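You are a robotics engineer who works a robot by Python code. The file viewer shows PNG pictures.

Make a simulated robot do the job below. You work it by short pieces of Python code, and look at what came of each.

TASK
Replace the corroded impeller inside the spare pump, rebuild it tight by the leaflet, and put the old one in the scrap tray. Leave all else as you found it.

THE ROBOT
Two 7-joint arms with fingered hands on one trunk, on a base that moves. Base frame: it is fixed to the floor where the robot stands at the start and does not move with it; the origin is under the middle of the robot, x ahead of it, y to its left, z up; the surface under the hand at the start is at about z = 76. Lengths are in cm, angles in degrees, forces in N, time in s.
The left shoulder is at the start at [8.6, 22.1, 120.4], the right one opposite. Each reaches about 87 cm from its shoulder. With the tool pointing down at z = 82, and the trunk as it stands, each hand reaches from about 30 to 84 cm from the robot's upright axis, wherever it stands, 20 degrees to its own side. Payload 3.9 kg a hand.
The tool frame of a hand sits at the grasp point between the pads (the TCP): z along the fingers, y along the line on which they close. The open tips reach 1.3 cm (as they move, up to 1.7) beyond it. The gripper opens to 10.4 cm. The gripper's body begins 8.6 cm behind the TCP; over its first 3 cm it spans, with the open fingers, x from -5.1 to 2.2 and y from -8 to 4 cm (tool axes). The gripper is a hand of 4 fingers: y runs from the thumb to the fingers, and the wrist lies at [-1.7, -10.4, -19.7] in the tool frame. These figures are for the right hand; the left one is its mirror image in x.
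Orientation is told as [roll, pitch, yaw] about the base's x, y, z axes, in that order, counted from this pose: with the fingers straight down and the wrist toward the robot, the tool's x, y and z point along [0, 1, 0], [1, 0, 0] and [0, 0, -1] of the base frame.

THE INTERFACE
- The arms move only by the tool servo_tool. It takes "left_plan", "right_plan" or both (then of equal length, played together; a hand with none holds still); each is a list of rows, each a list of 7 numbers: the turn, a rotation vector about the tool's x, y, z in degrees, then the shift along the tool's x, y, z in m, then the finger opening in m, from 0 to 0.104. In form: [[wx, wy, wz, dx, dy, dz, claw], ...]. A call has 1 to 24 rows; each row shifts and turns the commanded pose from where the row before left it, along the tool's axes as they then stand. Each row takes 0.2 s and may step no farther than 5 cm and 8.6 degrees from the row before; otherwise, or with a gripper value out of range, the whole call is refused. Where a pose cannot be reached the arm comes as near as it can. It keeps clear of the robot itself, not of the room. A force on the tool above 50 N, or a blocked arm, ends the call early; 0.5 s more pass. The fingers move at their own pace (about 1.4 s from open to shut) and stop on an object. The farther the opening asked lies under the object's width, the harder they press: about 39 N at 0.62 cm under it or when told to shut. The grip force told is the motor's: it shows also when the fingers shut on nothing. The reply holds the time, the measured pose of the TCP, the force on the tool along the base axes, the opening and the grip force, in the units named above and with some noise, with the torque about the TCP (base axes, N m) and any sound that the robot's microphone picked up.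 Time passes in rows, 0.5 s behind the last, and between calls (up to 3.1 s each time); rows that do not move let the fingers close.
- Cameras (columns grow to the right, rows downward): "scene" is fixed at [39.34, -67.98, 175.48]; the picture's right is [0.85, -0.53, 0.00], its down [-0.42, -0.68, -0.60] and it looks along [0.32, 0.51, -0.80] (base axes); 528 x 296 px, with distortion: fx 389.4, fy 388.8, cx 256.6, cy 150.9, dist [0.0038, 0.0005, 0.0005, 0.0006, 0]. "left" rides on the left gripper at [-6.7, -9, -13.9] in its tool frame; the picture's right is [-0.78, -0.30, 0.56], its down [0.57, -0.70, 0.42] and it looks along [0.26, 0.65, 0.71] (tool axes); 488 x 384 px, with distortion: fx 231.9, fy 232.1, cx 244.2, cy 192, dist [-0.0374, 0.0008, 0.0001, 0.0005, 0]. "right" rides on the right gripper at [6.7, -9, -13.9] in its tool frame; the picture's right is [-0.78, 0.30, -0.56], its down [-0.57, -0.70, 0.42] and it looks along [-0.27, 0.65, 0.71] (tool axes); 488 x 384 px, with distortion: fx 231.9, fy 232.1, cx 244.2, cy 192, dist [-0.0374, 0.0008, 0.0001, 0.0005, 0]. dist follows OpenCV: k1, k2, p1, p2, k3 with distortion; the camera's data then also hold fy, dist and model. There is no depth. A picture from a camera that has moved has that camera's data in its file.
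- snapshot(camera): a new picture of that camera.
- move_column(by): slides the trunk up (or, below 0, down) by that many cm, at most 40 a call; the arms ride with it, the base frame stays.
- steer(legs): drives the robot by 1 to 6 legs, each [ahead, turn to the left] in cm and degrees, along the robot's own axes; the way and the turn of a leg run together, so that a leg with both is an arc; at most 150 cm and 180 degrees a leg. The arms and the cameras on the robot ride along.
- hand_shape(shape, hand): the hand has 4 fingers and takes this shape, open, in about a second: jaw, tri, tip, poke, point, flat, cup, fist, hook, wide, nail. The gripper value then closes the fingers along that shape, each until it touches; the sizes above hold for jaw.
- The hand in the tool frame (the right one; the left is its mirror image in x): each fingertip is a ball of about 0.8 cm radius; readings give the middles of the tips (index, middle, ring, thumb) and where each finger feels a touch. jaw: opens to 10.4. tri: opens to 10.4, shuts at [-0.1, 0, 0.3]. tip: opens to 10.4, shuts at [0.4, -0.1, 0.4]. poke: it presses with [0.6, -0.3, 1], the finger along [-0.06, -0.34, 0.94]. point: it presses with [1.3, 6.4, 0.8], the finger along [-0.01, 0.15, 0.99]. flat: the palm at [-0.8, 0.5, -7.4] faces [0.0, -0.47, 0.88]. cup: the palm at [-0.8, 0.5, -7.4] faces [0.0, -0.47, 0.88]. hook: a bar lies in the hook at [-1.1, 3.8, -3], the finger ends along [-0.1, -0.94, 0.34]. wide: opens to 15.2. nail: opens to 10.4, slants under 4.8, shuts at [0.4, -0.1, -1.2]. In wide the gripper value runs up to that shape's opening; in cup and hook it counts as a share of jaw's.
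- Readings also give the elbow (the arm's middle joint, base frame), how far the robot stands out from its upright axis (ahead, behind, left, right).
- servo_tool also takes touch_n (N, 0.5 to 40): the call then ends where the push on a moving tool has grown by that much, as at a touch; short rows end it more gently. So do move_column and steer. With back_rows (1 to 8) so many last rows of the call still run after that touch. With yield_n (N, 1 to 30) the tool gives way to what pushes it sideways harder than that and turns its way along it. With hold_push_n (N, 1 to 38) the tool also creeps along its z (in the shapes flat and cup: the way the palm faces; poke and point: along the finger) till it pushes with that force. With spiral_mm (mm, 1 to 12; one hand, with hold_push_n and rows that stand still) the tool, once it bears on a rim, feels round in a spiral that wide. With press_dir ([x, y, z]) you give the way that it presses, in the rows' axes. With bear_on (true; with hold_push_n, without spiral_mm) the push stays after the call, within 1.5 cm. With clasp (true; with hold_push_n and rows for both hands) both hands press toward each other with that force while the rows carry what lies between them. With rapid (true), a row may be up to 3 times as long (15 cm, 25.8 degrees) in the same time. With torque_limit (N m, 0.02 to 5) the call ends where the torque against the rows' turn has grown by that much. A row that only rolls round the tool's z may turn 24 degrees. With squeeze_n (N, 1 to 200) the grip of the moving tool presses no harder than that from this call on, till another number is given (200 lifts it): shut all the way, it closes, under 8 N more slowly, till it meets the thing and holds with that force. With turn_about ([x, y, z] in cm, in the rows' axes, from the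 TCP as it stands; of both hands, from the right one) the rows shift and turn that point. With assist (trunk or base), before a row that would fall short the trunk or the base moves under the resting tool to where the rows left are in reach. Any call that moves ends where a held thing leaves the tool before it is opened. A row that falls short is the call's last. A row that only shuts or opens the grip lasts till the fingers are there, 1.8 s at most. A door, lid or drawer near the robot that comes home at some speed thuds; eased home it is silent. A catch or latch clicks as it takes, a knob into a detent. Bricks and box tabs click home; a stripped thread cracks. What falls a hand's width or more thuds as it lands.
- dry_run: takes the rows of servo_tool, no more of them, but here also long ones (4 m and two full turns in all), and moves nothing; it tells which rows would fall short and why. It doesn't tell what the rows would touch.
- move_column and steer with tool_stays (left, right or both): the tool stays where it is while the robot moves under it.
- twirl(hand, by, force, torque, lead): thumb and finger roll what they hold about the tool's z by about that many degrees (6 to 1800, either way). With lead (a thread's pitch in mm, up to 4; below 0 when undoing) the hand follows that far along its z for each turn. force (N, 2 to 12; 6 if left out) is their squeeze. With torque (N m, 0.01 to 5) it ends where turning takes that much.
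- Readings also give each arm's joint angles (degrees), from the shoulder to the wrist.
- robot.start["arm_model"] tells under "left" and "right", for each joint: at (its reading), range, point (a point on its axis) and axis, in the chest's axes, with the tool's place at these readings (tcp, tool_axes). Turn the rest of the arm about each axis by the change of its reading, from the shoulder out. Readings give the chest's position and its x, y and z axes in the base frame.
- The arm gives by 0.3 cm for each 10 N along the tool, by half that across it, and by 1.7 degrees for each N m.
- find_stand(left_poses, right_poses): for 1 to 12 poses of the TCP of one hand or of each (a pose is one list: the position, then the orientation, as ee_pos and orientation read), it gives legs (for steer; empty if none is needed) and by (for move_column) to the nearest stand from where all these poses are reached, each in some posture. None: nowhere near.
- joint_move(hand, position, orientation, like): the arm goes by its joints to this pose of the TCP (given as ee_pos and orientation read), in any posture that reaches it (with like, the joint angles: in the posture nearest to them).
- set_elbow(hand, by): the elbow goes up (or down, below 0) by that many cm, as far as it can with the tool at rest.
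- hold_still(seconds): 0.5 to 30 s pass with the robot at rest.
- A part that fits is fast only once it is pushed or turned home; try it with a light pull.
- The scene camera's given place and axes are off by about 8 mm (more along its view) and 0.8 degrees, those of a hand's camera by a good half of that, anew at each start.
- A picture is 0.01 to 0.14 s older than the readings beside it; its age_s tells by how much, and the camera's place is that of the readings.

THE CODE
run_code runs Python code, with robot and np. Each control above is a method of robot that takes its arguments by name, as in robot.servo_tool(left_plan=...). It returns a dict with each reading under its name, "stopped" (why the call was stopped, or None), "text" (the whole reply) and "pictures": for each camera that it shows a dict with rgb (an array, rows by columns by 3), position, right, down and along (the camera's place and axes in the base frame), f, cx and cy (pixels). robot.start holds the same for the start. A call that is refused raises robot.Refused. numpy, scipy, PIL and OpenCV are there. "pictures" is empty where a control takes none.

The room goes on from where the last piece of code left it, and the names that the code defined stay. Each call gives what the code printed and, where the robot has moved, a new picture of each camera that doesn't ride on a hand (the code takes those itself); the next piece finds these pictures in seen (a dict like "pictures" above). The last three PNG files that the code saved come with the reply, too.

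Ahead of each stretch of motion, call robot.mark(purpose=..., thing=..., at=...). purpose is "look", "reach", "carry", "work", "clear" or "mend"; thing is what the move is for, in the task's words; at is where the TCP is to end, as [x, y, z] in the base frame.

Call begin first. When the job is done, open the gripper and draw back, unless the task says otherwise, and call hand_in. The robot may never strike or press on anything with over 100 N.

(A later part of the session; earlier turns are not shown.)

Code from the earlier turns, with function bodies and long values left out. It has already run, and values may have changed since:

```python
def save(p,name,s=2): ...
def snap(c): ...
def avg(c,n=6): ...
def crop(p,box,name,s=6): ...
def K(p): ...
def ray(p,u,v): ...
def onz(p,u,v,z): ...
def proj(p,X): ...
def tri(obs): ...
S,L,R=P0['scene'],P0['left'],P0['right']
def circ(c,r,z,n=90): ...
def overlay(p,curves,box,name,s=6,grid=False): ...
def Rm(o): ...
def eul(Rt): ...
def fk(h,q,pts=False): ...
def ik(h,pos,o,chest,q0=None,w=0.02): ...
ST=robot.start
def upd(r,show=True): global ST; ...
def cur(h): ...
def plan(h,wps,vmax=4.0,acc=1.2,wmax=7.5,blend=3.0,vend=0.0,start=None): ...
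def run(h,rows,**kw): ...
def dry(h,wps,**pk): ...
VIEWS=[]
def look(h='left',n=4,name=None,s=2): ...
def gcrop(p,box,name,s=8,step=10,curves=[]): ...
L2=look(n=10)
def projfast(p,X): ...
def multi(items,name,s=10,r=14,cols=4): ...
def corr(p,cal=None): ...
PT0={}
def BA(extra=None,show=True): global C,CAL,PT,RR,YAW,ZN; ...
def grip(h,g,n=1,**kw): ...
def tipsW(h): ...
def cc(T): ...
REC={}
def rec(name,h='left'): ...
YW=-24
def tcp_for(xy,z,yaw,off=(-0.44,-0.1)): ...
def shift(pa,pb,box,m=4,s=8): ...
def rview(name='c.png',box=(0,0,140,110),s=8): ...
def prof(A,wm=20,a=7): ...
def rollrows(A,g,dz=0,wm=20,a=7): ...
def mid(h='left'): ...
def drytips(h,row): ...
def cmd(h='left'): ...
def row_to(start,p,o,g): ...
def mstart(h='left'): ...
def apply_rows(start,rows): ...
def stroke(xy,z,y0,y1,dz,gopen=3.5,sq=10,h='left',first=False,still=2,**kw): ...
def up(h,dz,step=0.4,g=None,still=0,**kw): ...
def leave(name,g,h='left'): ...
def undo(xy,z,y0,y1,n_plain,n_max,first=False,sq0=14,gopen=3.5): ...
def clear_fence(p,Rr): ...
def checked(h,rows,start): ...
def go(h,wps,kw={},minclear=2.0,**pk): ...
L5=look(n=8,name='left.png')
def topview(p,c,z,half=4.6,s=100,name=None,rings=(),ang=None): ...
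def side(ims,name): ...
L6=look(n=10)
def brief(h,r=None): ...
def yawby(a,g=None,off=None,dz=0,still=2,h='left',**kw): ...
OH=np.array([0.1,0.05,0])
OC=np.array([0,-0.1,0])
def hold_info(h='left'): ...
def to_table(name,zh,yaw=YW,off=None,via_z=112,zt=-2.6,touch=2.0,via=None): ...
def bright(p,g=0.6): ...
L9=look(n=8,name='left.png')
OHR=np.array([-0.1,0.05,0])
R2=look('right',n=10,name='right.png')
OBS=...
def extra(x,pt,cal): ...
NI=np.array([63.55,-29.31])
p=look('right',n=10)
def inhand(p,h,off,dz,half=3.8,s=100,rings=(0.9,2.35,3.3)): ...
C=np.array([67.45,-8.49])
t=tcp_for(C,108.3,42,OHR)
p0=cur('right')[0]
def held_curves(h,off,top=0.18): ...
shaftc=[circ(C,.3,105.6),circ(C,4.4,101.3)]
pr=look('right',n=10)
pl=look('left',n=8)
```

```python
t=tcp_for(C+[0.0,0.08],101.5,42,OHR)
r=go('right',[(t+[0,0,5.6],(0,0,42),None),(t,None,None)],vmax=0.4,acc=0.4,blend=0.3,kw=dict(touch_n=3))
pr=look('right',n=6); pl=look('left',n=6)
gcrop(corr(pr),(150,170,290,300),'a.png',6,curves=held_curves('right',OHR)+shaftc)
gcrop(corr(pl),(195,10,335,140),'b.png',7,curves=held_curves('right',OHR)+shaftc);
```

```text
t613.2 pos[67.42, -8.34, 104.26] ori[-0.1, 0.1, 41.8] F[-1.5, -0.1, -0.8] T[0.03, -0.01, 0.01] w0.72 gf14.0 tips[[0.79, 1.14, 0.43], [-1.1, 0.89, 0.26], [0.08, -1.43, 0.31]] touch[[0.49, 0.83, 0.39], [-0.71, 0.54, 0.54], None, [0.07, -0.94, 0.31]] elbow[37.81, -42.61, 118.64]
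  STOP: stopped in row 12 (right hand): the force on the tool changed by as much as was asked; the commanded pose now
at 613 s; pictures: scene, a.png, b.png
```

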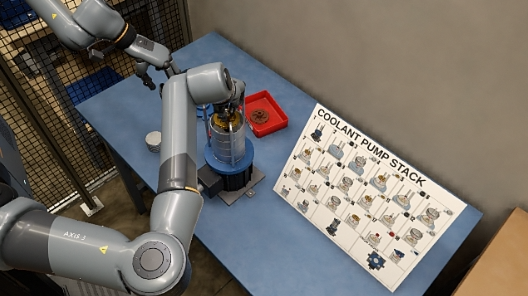

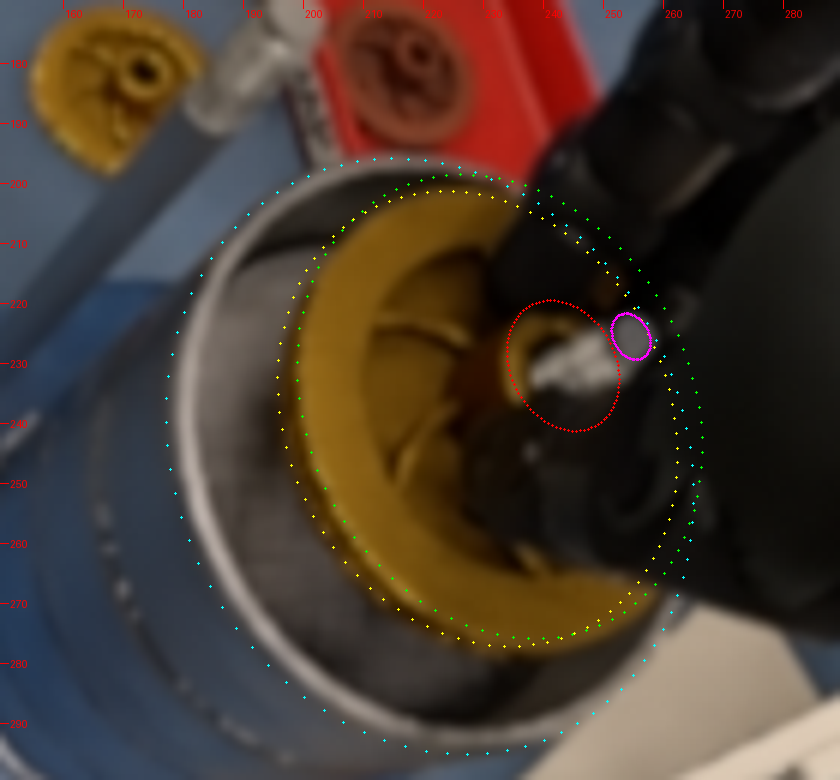

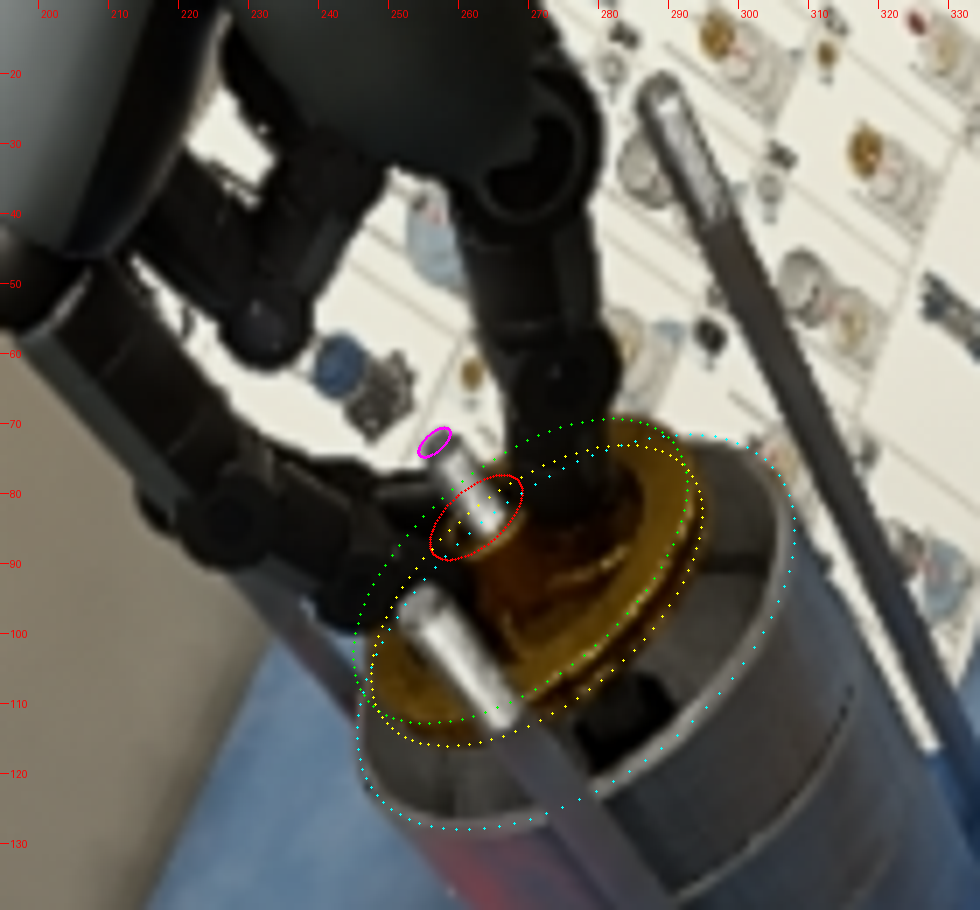

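```python
c0=cmd('right'); print(c0[0])
t=np.array([c0[0][0]-0.08,c0[0][1],100.7])
r=go('right',[(t+[0,0,3.2],(0,0,42),None),(t,None,None)],vmax=0.3,acc=0.3,blend=0.2,kw=dict(touch_n=5))
pr=look('right',n=6); pl=look('left',n=6)
gcrop(corr(pr),(150,170,290,300),'a.png',6,curves=held_curves('right',OHR)+shaftc)
gcrop(corr(pl),(195,10,335,140),'b.png',7,curves=held_curves('right',OHR)+shaftc);
```

```text
[ 67.33888193  -8.37903569 104.27017005]
 t616.6 pos[67.31, -8.42, 101.06] ori[-0.3, -0.2, 42.0] F[-0.5, 0.0, 1.7] T[0.01, 0.0, 0.0] w0.74 gf13.8 tips[[0.79, 1.14, 0.43], [-1.11, 0.84, 0.4], [-0.07, -1.38, 0.29]] touch[[0.38, 0.73, 0.44], [-0.65, 0.74, 0.56], None, [0.01, -0.95, 0.26]] elbow[37.26, -43.26, 117.3]
  STOP: stopped in row 13 (right hand): the force on the tool changed by as much as was asked; the commanded pose now
at 617 s; pictures: scene, a.png, b.png
```

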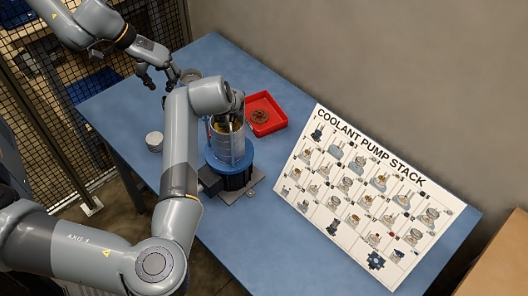

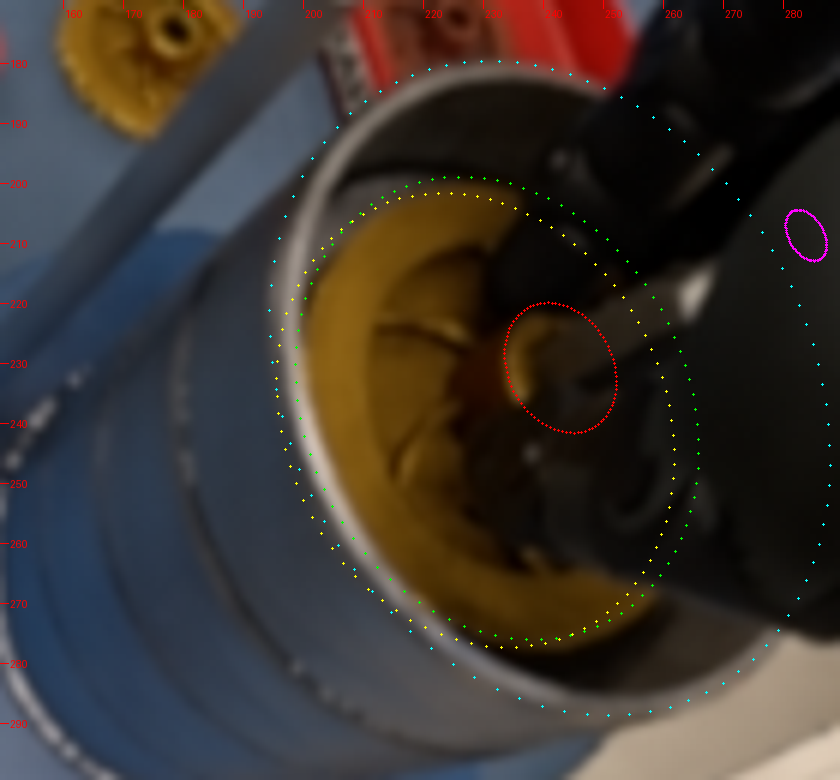

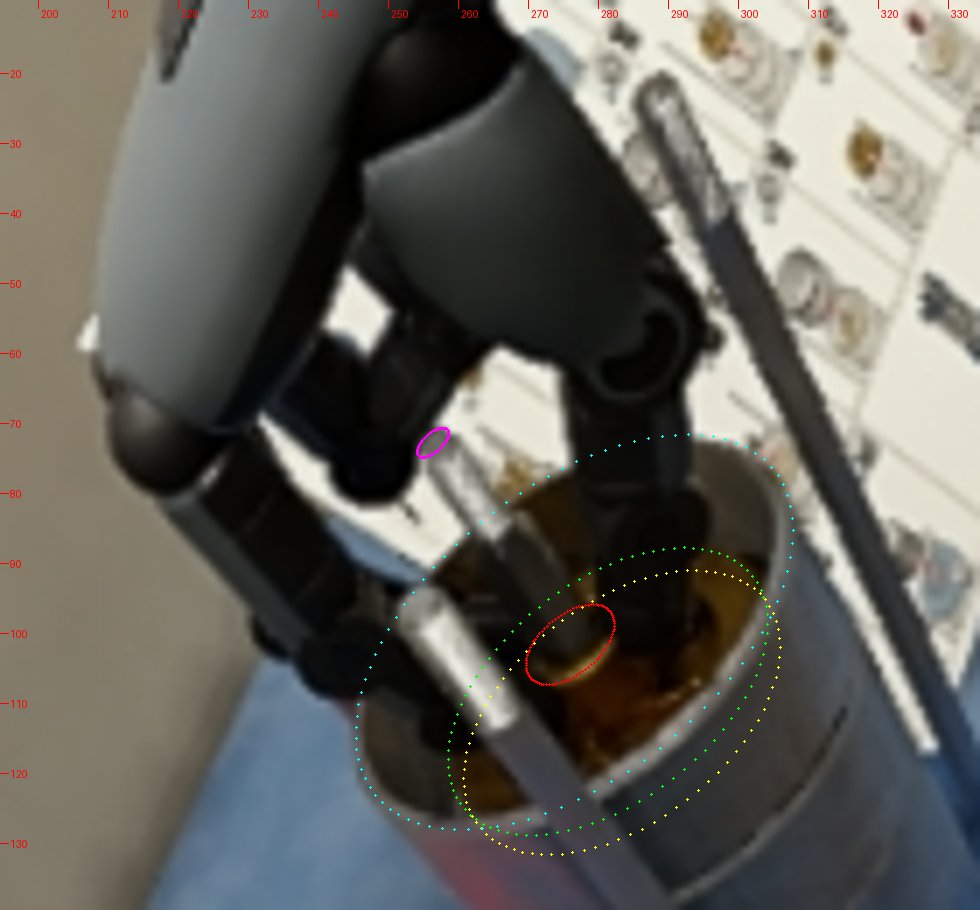

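```python
rec('new_seated','right')
leave('new impeller',1.9,'right')
p0=cur('right')[0]
robot.mark(purpose='clear',thing='new impeller',at=[53,-38,113])
go('right',[(p0+[0,0,13],None,None),((53,-38,113),(0,0,25),None)],blend=3.5,vmax=4.2)
pr=look('right',n=8,name='right.png'); pl=look('left',n=8)
cv=[circ(C,4.4,101.3),circ(C,.9,100.9),circ(C,3.3,99.7),circ(C,.3,105.6)]
gcrop(corr(pl),(225,50,325,140),'b.png',9,curves=cv)
u,v=proj(corr(pr),[*C,102])[0].astype(int); gcrop(corr(pr),(u-50,v-50,u+50,v+40),'c.png',9,curves=cv);
```

```text
t617.8 pos[67.31, -8.41, 101.06] ori[-0.2, -0.1, 42.0] F[0.2, -0.23, 1.11] T[0.04, 0.01, -0.02] w1.91 gf0.0 tips[[0.84, 1.89, 0.47], [-1.09, 1.59, 0.44], [-0.09, -2.08, 0.29]] touch[[1.32, 1.9, 1.3], None, None, [0.21, -2.49, 1.22]] elbow[37.26, -43.26, 117.3]
 t621.1 pos[53.05, -37.99, 113.09] ori[0.1, 0.1, 24.9] F[-0.1, -0.4, 0.3] T[0.02, 0.02, 0.03] w1.75 gf0.1 tips[[0.81, 1.85, 0.46], [-1.13, 1.74, 0.4], [-0.07, -1.84, 0.3]] touchNone elbow[9.49, -45.43, 135.26]
at 621 s; pictures: scene, right.png, b.png, c.png
```

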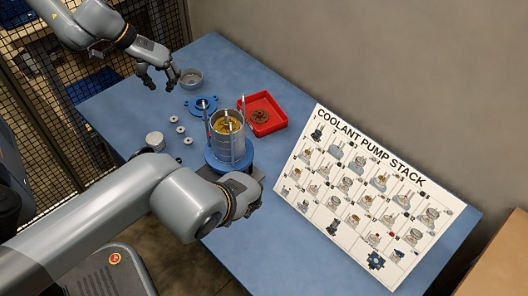

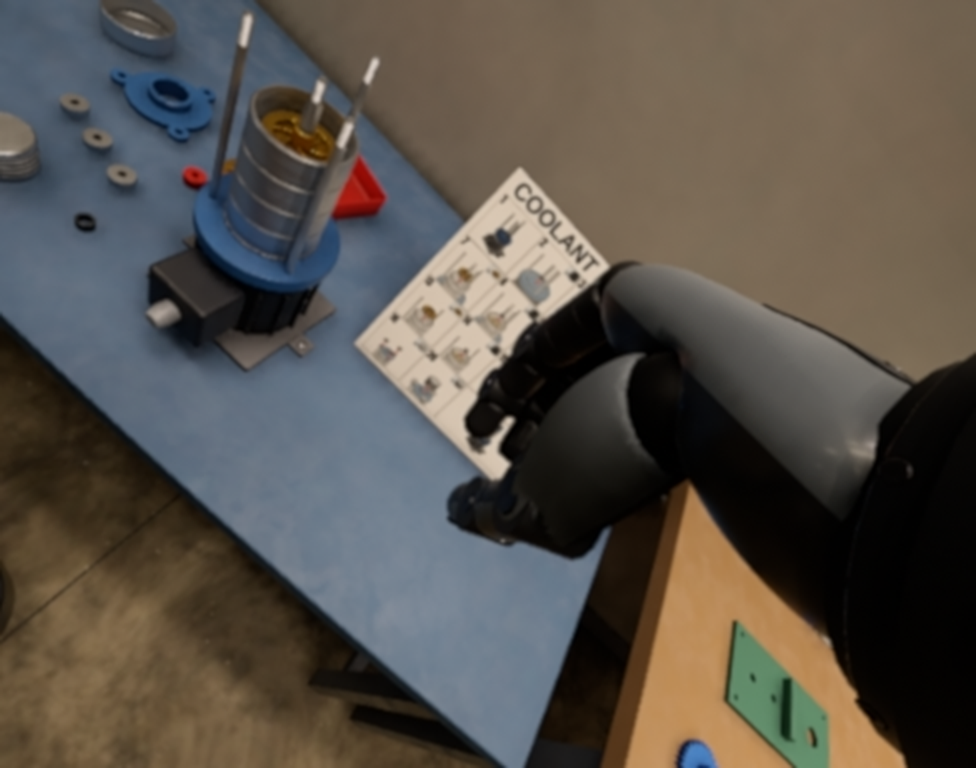

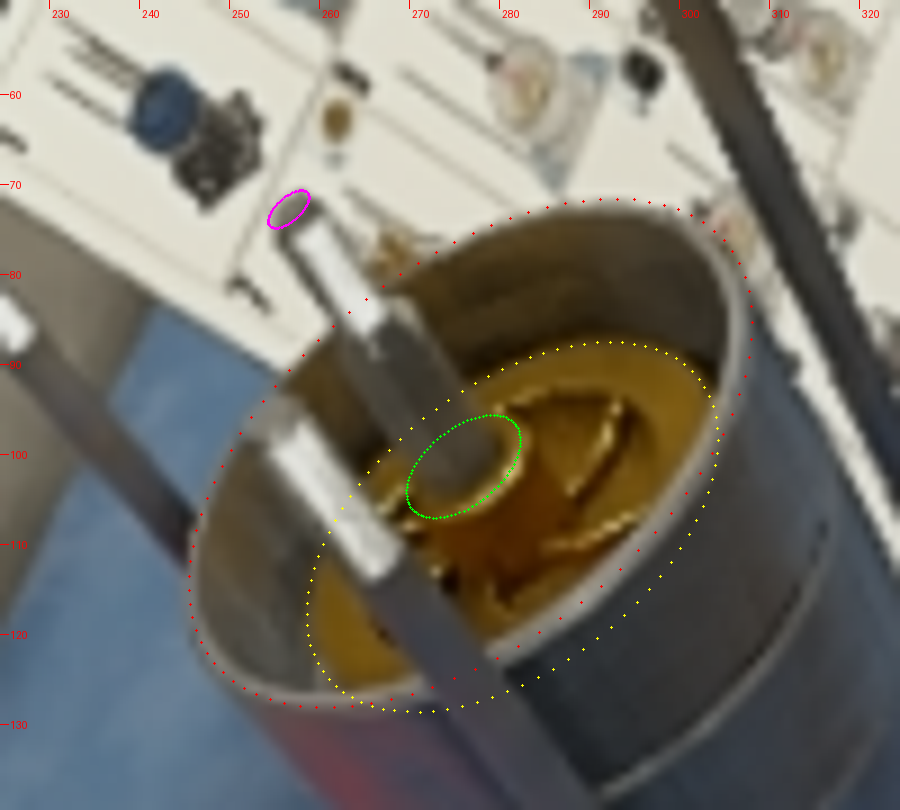

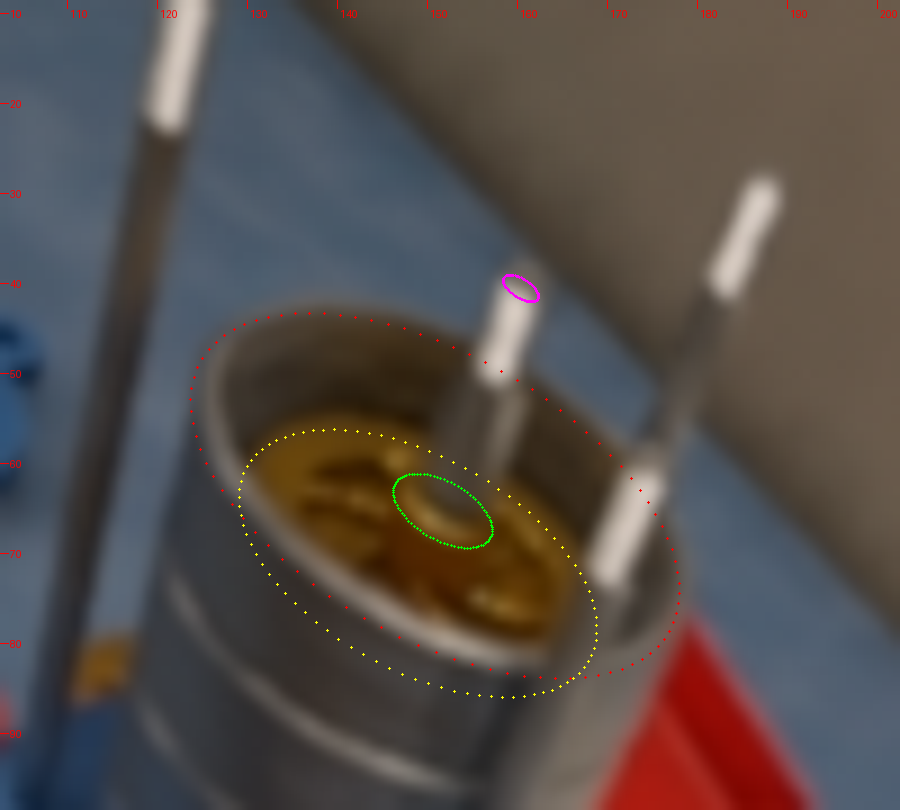

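```python
def spot_of(name,off):
    r_=REC[name]; return (r_['pos']+Rm(r_['ori'])@np.array([off[0],off[1],0]))[:2]
xy=spot_of('sp5_left',OH); print(xy)
t=tcp_for(xy,77.35,YW,OH)
robot.mark(purpose='reach',thing='black spacer',at=list(t))
go('left',[(t+[0,0,10],(0,0,YW),2.3),(t+[0,0,3],None,None)],blend=5,vmax=4.2)
p=look(n=6)
side([topview(bright(p),xy,77.2,1.9,200,rings=(0.82,)),topview(bright(L9),xy,77.2,1.9,200,rings=(0.82,))],'a.png')
```

```text
[56.05635094  4.87101771]
 t623.5 pos[55.86, 4.81, 80.35] ori[0.4, 0.1, -24.4] F[0.7, 0.0, -0.2] T[0.0, 0.0, 0.02] w2.12 gf0.0 tips[[-0.78, 1.84, 0.43], [1.12, 1.89, 0.48], [-0.08, -2.11, 0.33]] touchNone elbow[37.84, 41.53, 113.0]
at 623 s; pictures: scene, a.png
```

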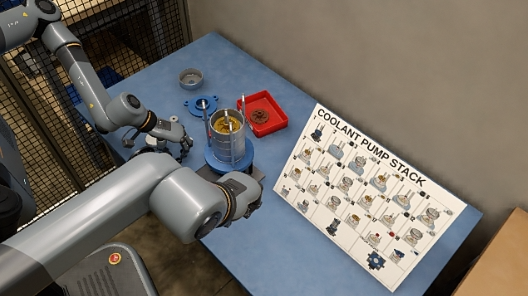

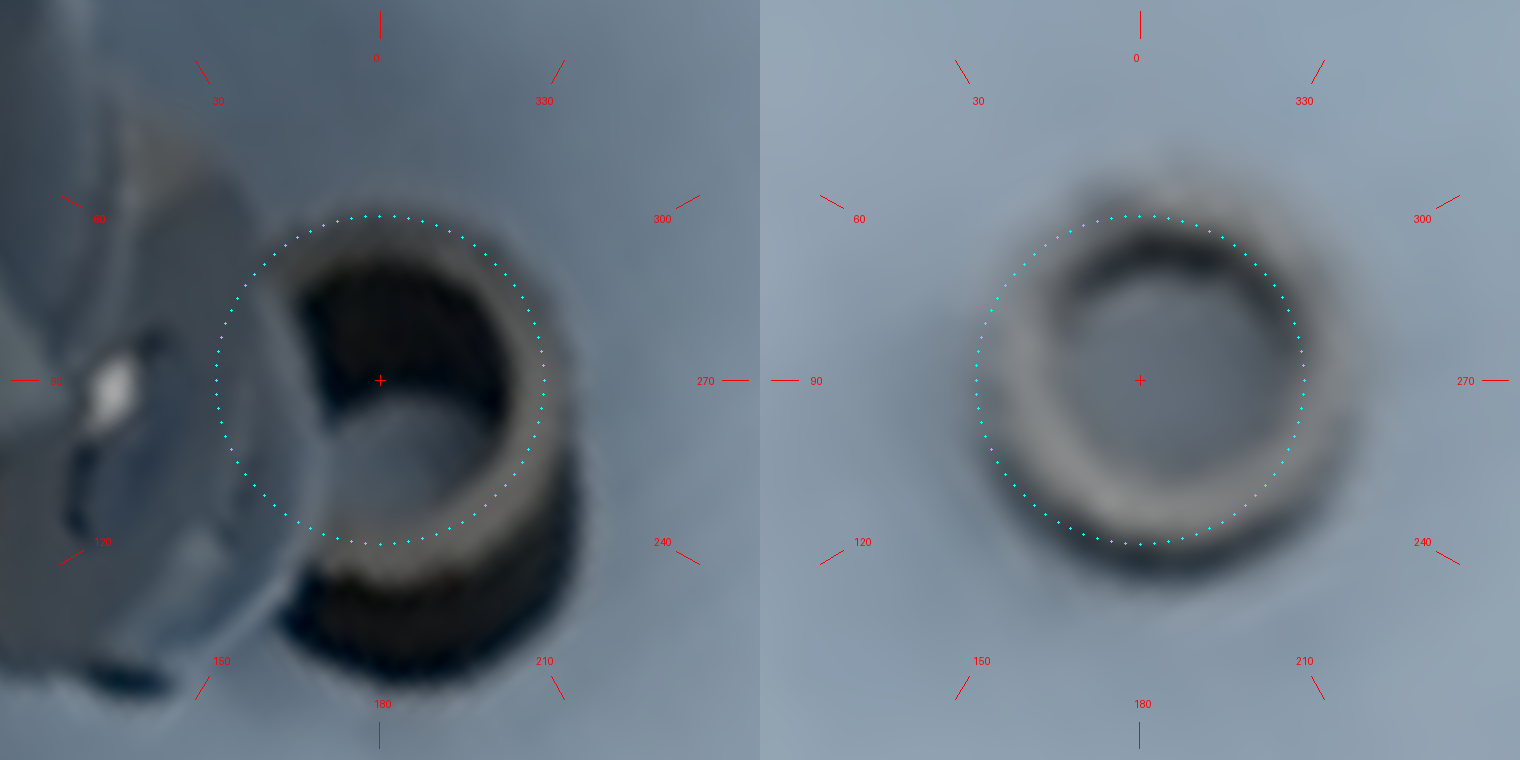

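```python
def pick(xy,z,g,sq,off,yaw=YW,touch=True):
    t=tcp_for(xy,z+(0.45 if touch else 0),yaw,off)
    r=go('left',[(t,(0,0,yaw),g)],vmax=1.2,acc=0.5)
    if touch: up('left',-0.75,0.15,touch_n=2.0)
    grip('left',0,3,squeeze_n=sq)
def to_pump(xy,z,yaw,off,via,top=112.5,vmax=4.4):
    t=tcp_for(xy,z,yaw,off);p0=cur('left')[0]
    return go('left',[(p0+[0,0,11],None,None),(via,None,None),((t[0],t[1],top),(0,0,yaw),None),(t,None,None)],blend=5,vmax=vmax)
def rview(name='c.png',z=105,r=45,s=9,curves=[],g=0.75):
    p=avg('right',6)|{'hand':'right'}; u,v=proj(corr(p),[*C,z])[0].astype(int); gcrop(corr(bright(p,g)),(u-r,v-r,u+r,v+r),name,s,curves=curves); return p
pick(xy+[-0.05,-0.05],77.3,2.3,8,OH); hold_info(); look(n=6); rec('sp5_pick')
robot.mark(purpose='carry',thing='black spacer',at=list(tcp_for(C,102.2,YW,OH)))
to_pump(C,107.6,YW,OH,(60,5,110))
p=look(n=8); hold_info()
side([inhand(bright(p),'left',OH,0.1,1.9,200,(0.63,0.9)),inhand(bright(REC['sp5_held']['view']),'left',OH,0.1,1.9,200,(0.63,0.9))],'a.png')
gcrop(corr(bright(p)),(200,160,340,300),'b.png',6,curves=[circ(C,.3,105.6),circ(C,.9,100.9)]);rview();
```

```text
t624.7 pos[55.81, 4.6, 77.83] ori[0.4, 0.1, -24.4] F[-0.2, -0.2, -0.2] T[-0.01, 0.02, -0.02] w2.12 gf0.0 tips[[-0.78, 1.84, 0.43], [1.12, 1.89, 0.48], [-0.08, -2.11, 0.33]] touchNone elbow[37.52, 40.97, 111.7]
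 t626.1 pos[55.89, 4.77, 77.29] ori[0.4, 0.1, -24.4] F[-0.2, 0.1, 0.6] T[0.0, 0.04, -0.02] w2.09 gf0.1 tips[[-0.78, 1.84, 0.43], [1.12, 1.89, 0.48], [-0.06, -2.0, 0.27]] touch[None, None, None, [-0.36, -2.41, 1.34]] elbow[37.76, 41.23, 111.2]
  STOP: stopped in row 5 (left hand): the force on the tool changed by as much as was asked; the commanded pose now li
 t627.7 pos[55.89, 4.78, 77.28] ori[0.4, 0.1, -24.4] F[-0.08, 0.0, 1.16] T[0.0, 0.01, -0.02] w0.83 gf7.6 tips[[-0.77, 1.22, 0.41], [1.1, 1.32, 0.4], [-0.03, -1.31, 0.27]] touch[[-0.43, 0.76, 0.48], [0.71, 0.91, 0.36], None, [0.01, -0.77, 0.39]] elbow[37.76, 41.23, 111.2]
   centre [56.11  4.93] 1.47
 t631.4 pos[67.27, -8.67, 107.7] ori[0.2, 0.0, -23.8] F[-0.1, -0.4, 1.0] T[0.02, 0.01, 0.03] w0.76 gf8.1 tips[[-0.77, 1.22, 0.41], [1.1, 1.32, 0.4], [0.04, -1.29, 0.28]] touch[[-0.41, 0.76, 0.41], [0.71, 0.9, 0.46], None, [0.1, -0.65, 0.31]] elbow[44.9, 29.7, 127.57]
   centre [67.5  -8.53] 1.46
at 631 s; pictures: scene, a.png, b.png, c.png
```

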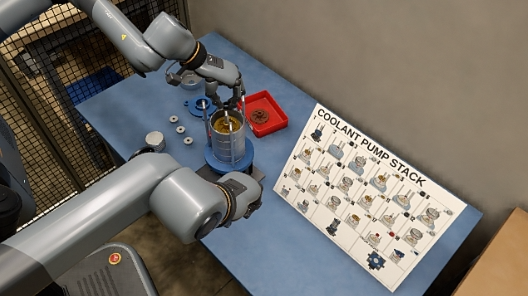

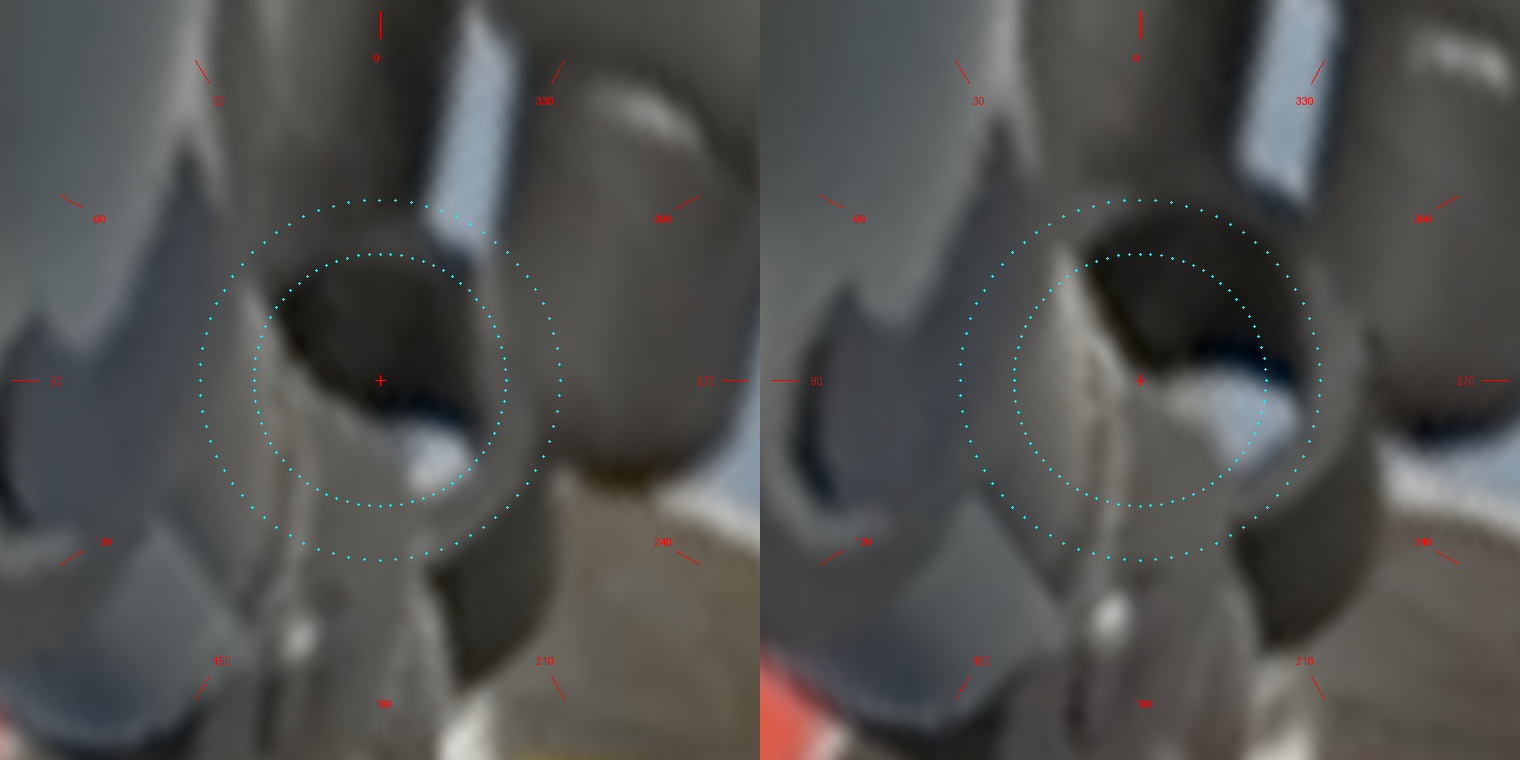

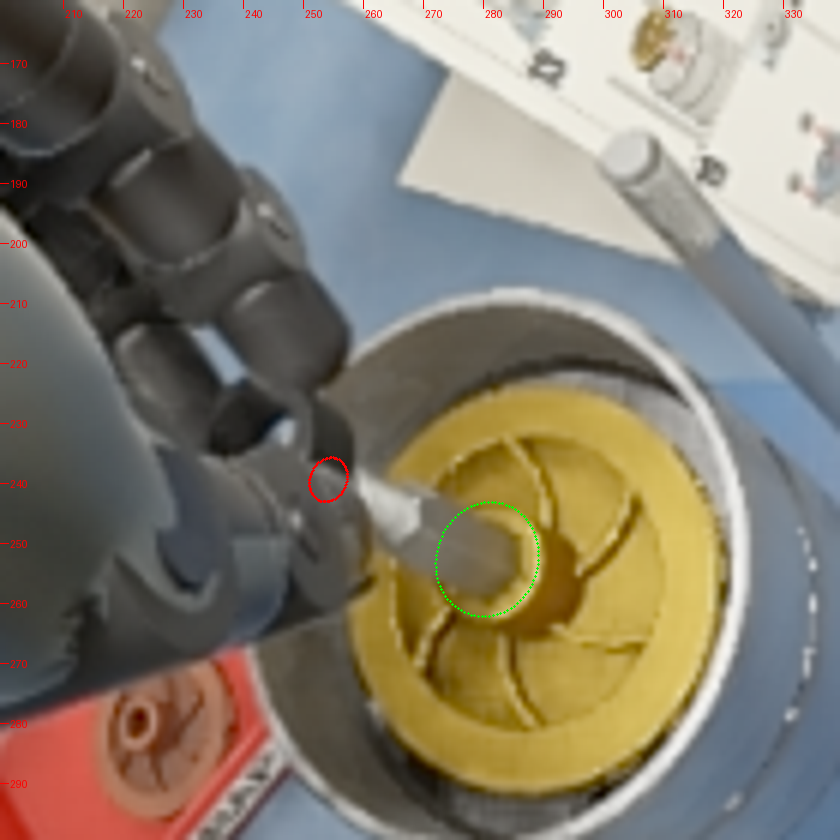

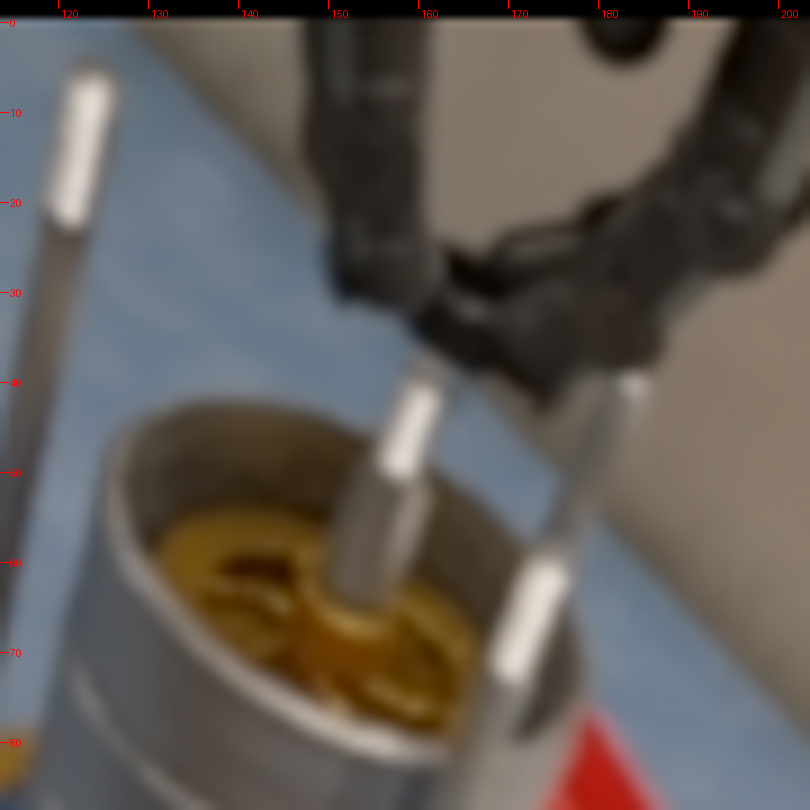

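```python
def insert(xy,z,yaw,off,touch=4,v=0.35,h='left'):
    t=tcp_for(xy,z,yaw,off); p0=cmd(h)[0]
    return go(h,[((t[0],t[1],p0[2]-0.5),(0,0,yaw),None),(t,None,None)],vmax=v,acc=0.4,blend=0.2,kw=dict(touch_n=touch))
insert(C+[0.02,-0.04],101.8,YW,OH,touch=3.5)
p=look(n=6); hold_info()
gcrop(corr(bright(p)),(200,160,340,300),'b.png',6,curves=[circ(C,.9,102.1),circ(C,.9,100.9)]);rview();
```

```text
t635.6 pos[67.27, -8.66, 102.28] ori[0.1, 0.0, -23.8] F[-1.8, -1.6, 0.8] T[-0.02, 0.03, 0.02] w0.74 gf8.3 tips[[-0.86, 1.04, 0.42], [1.07, 1.17, 0.48], [-0.1, -1.37, 0.33]] touch[[-0.4, 0.72, 0.46], [0.68, 0.87, 0.41], None, [0.04, -0.85, 0.3]] elbow[45.32, 29.68, 125.28]
  STOP: stopped in row 18 (left hand): the force on the tool changed by as much as was asked; the commanded pose now l
   centre [67.38 -8.51] 1.44
at 636 s; pictures: scene, b.png, c.png
```

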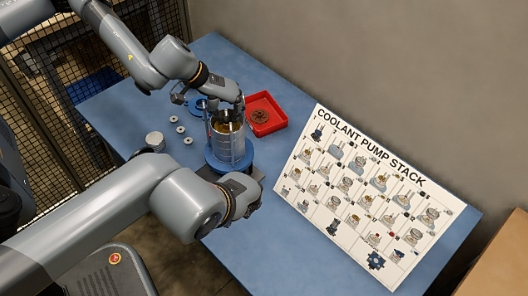

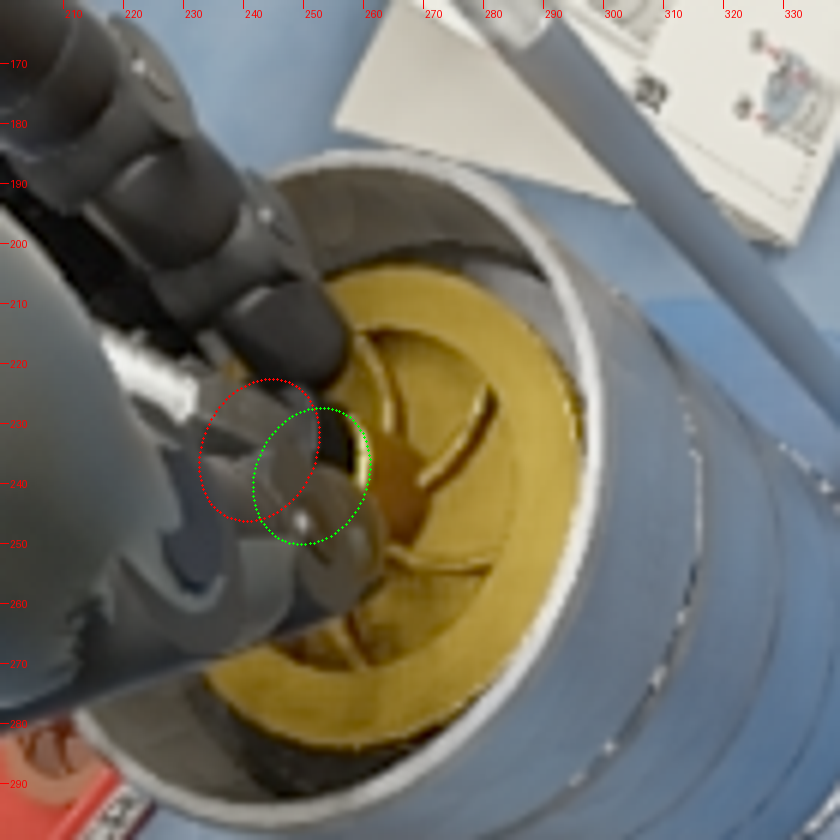

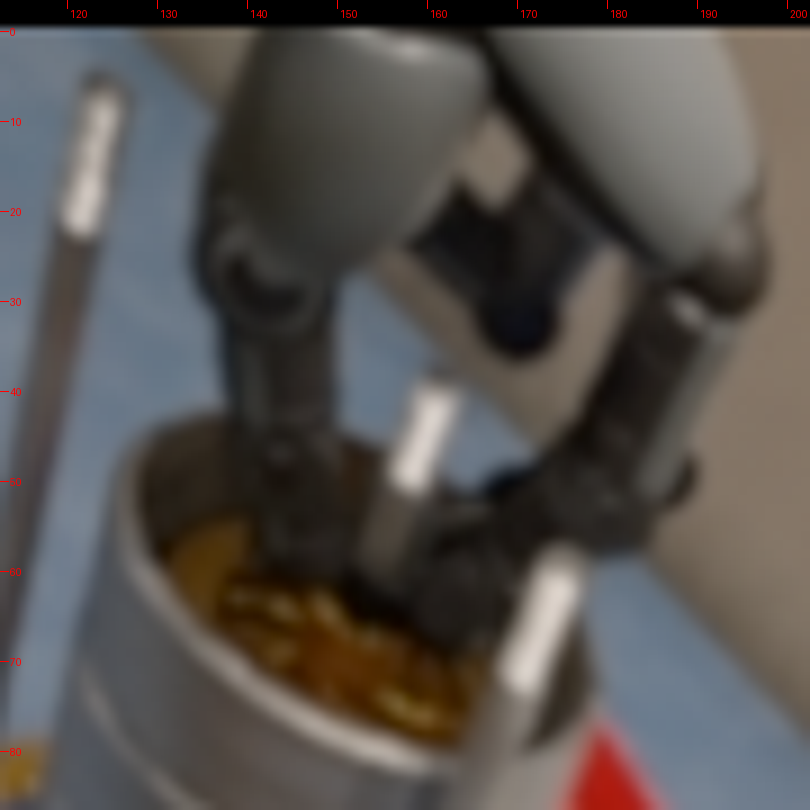

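```python
leave('black spacer',2.1)
xy=spot_of('ch5_left',OC); print(xy)
t=tcp_for(xy,78.65,YW,OC)
robot.mark(purpose='reach',thing='top chamber',at=list(t))
def from_pump(t,g,via,hover=4,yaw=YW,top=113):
    p0=cur('left')[0]
    return go('left',[((p0[0],p0[1],top),None,None),(via,(0,0,yaw),g),(t+[0,0,hover+7],None,g),(t+[0,0,hover],None,g)],blend=3.5,vmax=4.4)
from_pump(t,10.2,(73,14,109),hover=4.5)
p=look(n=6)
side([topview(p,xy,79.4,5,80,rings=(4.4,)),topview(p,xy,76.6,5,80,rings=(1.1,))],'a.png')
rview(z=101.5,r=30,s=14,curves=[circ(C,.9,102.1),circ(C,.9,100.9),circ(C,.3,105.6)]);
```

```text
t637.1 pos[67.37, -8.58, 102.22] ori[0.1, 0.0, -23.8] F[-0.78, -0.84, 0.61] T[-0.02, 0.02, 0.01] w2.26 gf0.0 tips[[-0.83, 1.77, 0.39], [1.1, 1.83, 0.39], [0.0, -2.04, 0.31]] touchNone elbow[45.32, 29.68, 125.28]
[74.94864545 35.01067366]
 t641.6 pos[75.02, 34.99, 83.14] ori[0.1, 0.0, -23.9] F[-0.1, 0.1, 0.6] T[0.01, 0.01, 0.01] w9.63 gf0.2 tips[[-1.1, 5.6, 0.39], [1.12, 5.93, 0.42], [-0.04, -5.95, 0.11]] touchNone elbow[34.58, 45.52, 118.06]
at 642 s; pictures: scene, a.png, c.png
```

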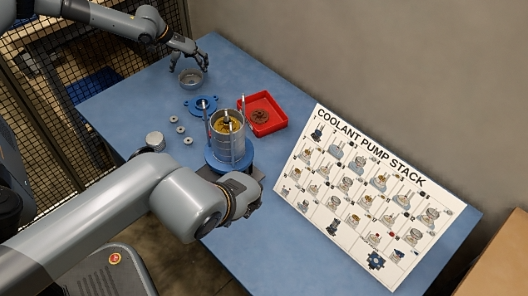

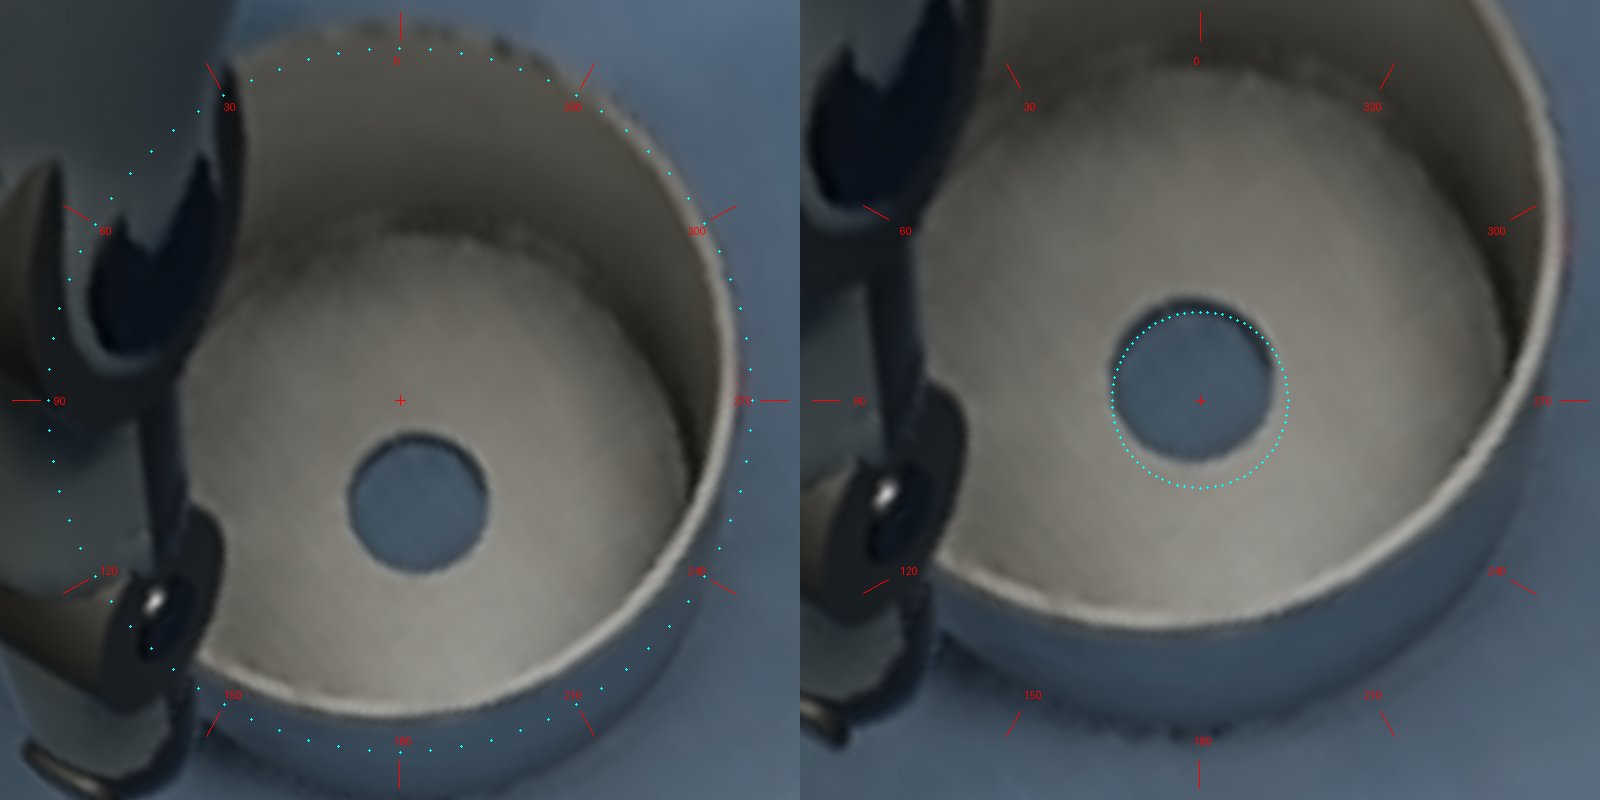

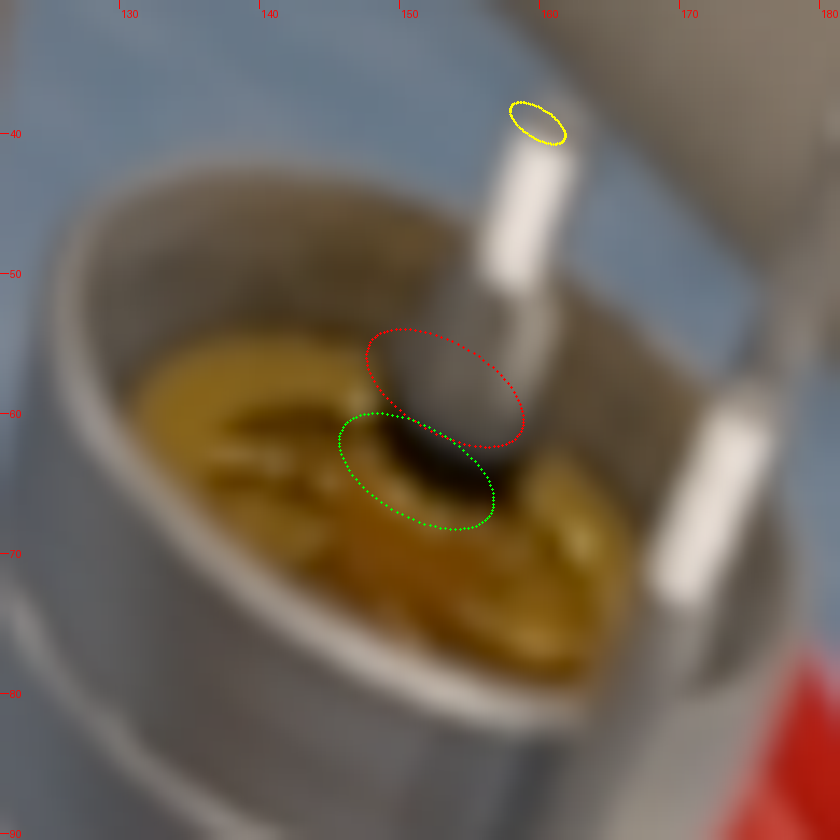

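```python
t=np.array([75.1,35.03,78.68])
go('left',[(t,(0,0,YW),10.2)],vmax=1.4,acc=0.5)
grip('left',0,3,squeeze_n=14); hold_info(); look(n=6); rec('ch5_pick')
robot.mark(purpose='carry',thing='top chamber',at=[67.45,-8.55,103.6])
OC=np.array([0.05,0.1,0])
to_pump(C,109.0,YW,OC,(73,14,110),top=114)
p=look(n=8); hold_info()
side([inhand(p,'left',OC,-0.7,5,55,(4.4,)),inhand(REC['ch5_pump']['view'],'left',OC,-0.7,5,55,(4.4,)),inhand(REC['ch5_held']['view'],'left',OC,-0.7,5,55,(4.4,))],'a.png')
side([inhand(p,'left',OC,2.3,1.8,150,(1.04,)),inhand(REC['ch5_pump']['view'],'left',OC,2.3,1.8,150,(1.04,)),inhand(REC['ch5_held']['view'],'left',OC,2.3,1.8,150,(1.04,))],'b.png')
print(REC['ch5_pump']['pos'],REC['ch5_held']['pos'])
rview();
```

```text
t643.1 pos[75.13, 35.21, 78.69] ori[0.0, 0.0, -24.0] F[0.0, 0.5, -0.2] T[-0.01, 0.0, -0.01] w9.63 gf0.2 tips[[-1.16, 5.71, 0.46], [1.12, 5.93, 0.42], [-0.04, -5.95, 0.11]] touch[[-0.94, 4.55, -0.72], None, None, None] elbow[35.72, 44.12, 115.32]
 t644.4 pos[75.1, 35.24, 78.69] ori[0.0, -0.1, -24.0] F[-0.16, 0.09, 0.26] T[-0.04, -0.11, 0.0] w8.95 gf14.1 tips[[-1.18, 5.52, 0.33], [1.15, 5.27, 0.41], [0.0, -4.87, 0.33]] touch[[-0.99, 4.59, -0.68], [1.18, 4.66, 0.4], None, [0.0, -4.12, -0.25]] elbow[35.72, 44.12, 115.32]
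   centre [75.17 34.6 ] 5.23
 t648.6 pos[67.28, -8.57, 109.02] ori[0.1, 0.1, -24.0] F[0.5, 0.0, -2.2] T[0.01, -0.03, -0.01] w8.88 gf14.0 tips[[-1.23, 5.33, 0.41], [1.15, 5.27, 0.41], [0.02, -4.89, 0.34]] touch[[-0.97, 4.62, -0.5], [1.09, 4.72, 0.33], None, [0.08, -4.18, -0.11]] elbow[44.75, 29.43, 128.19]
   centre [67.46 -8.83] 5.17
[ 67.5   -8.59 103.6 ] [ 67.67  -8.47 109.05]
at 649 s; pictures: scene, a.png, b.png, c.png
```

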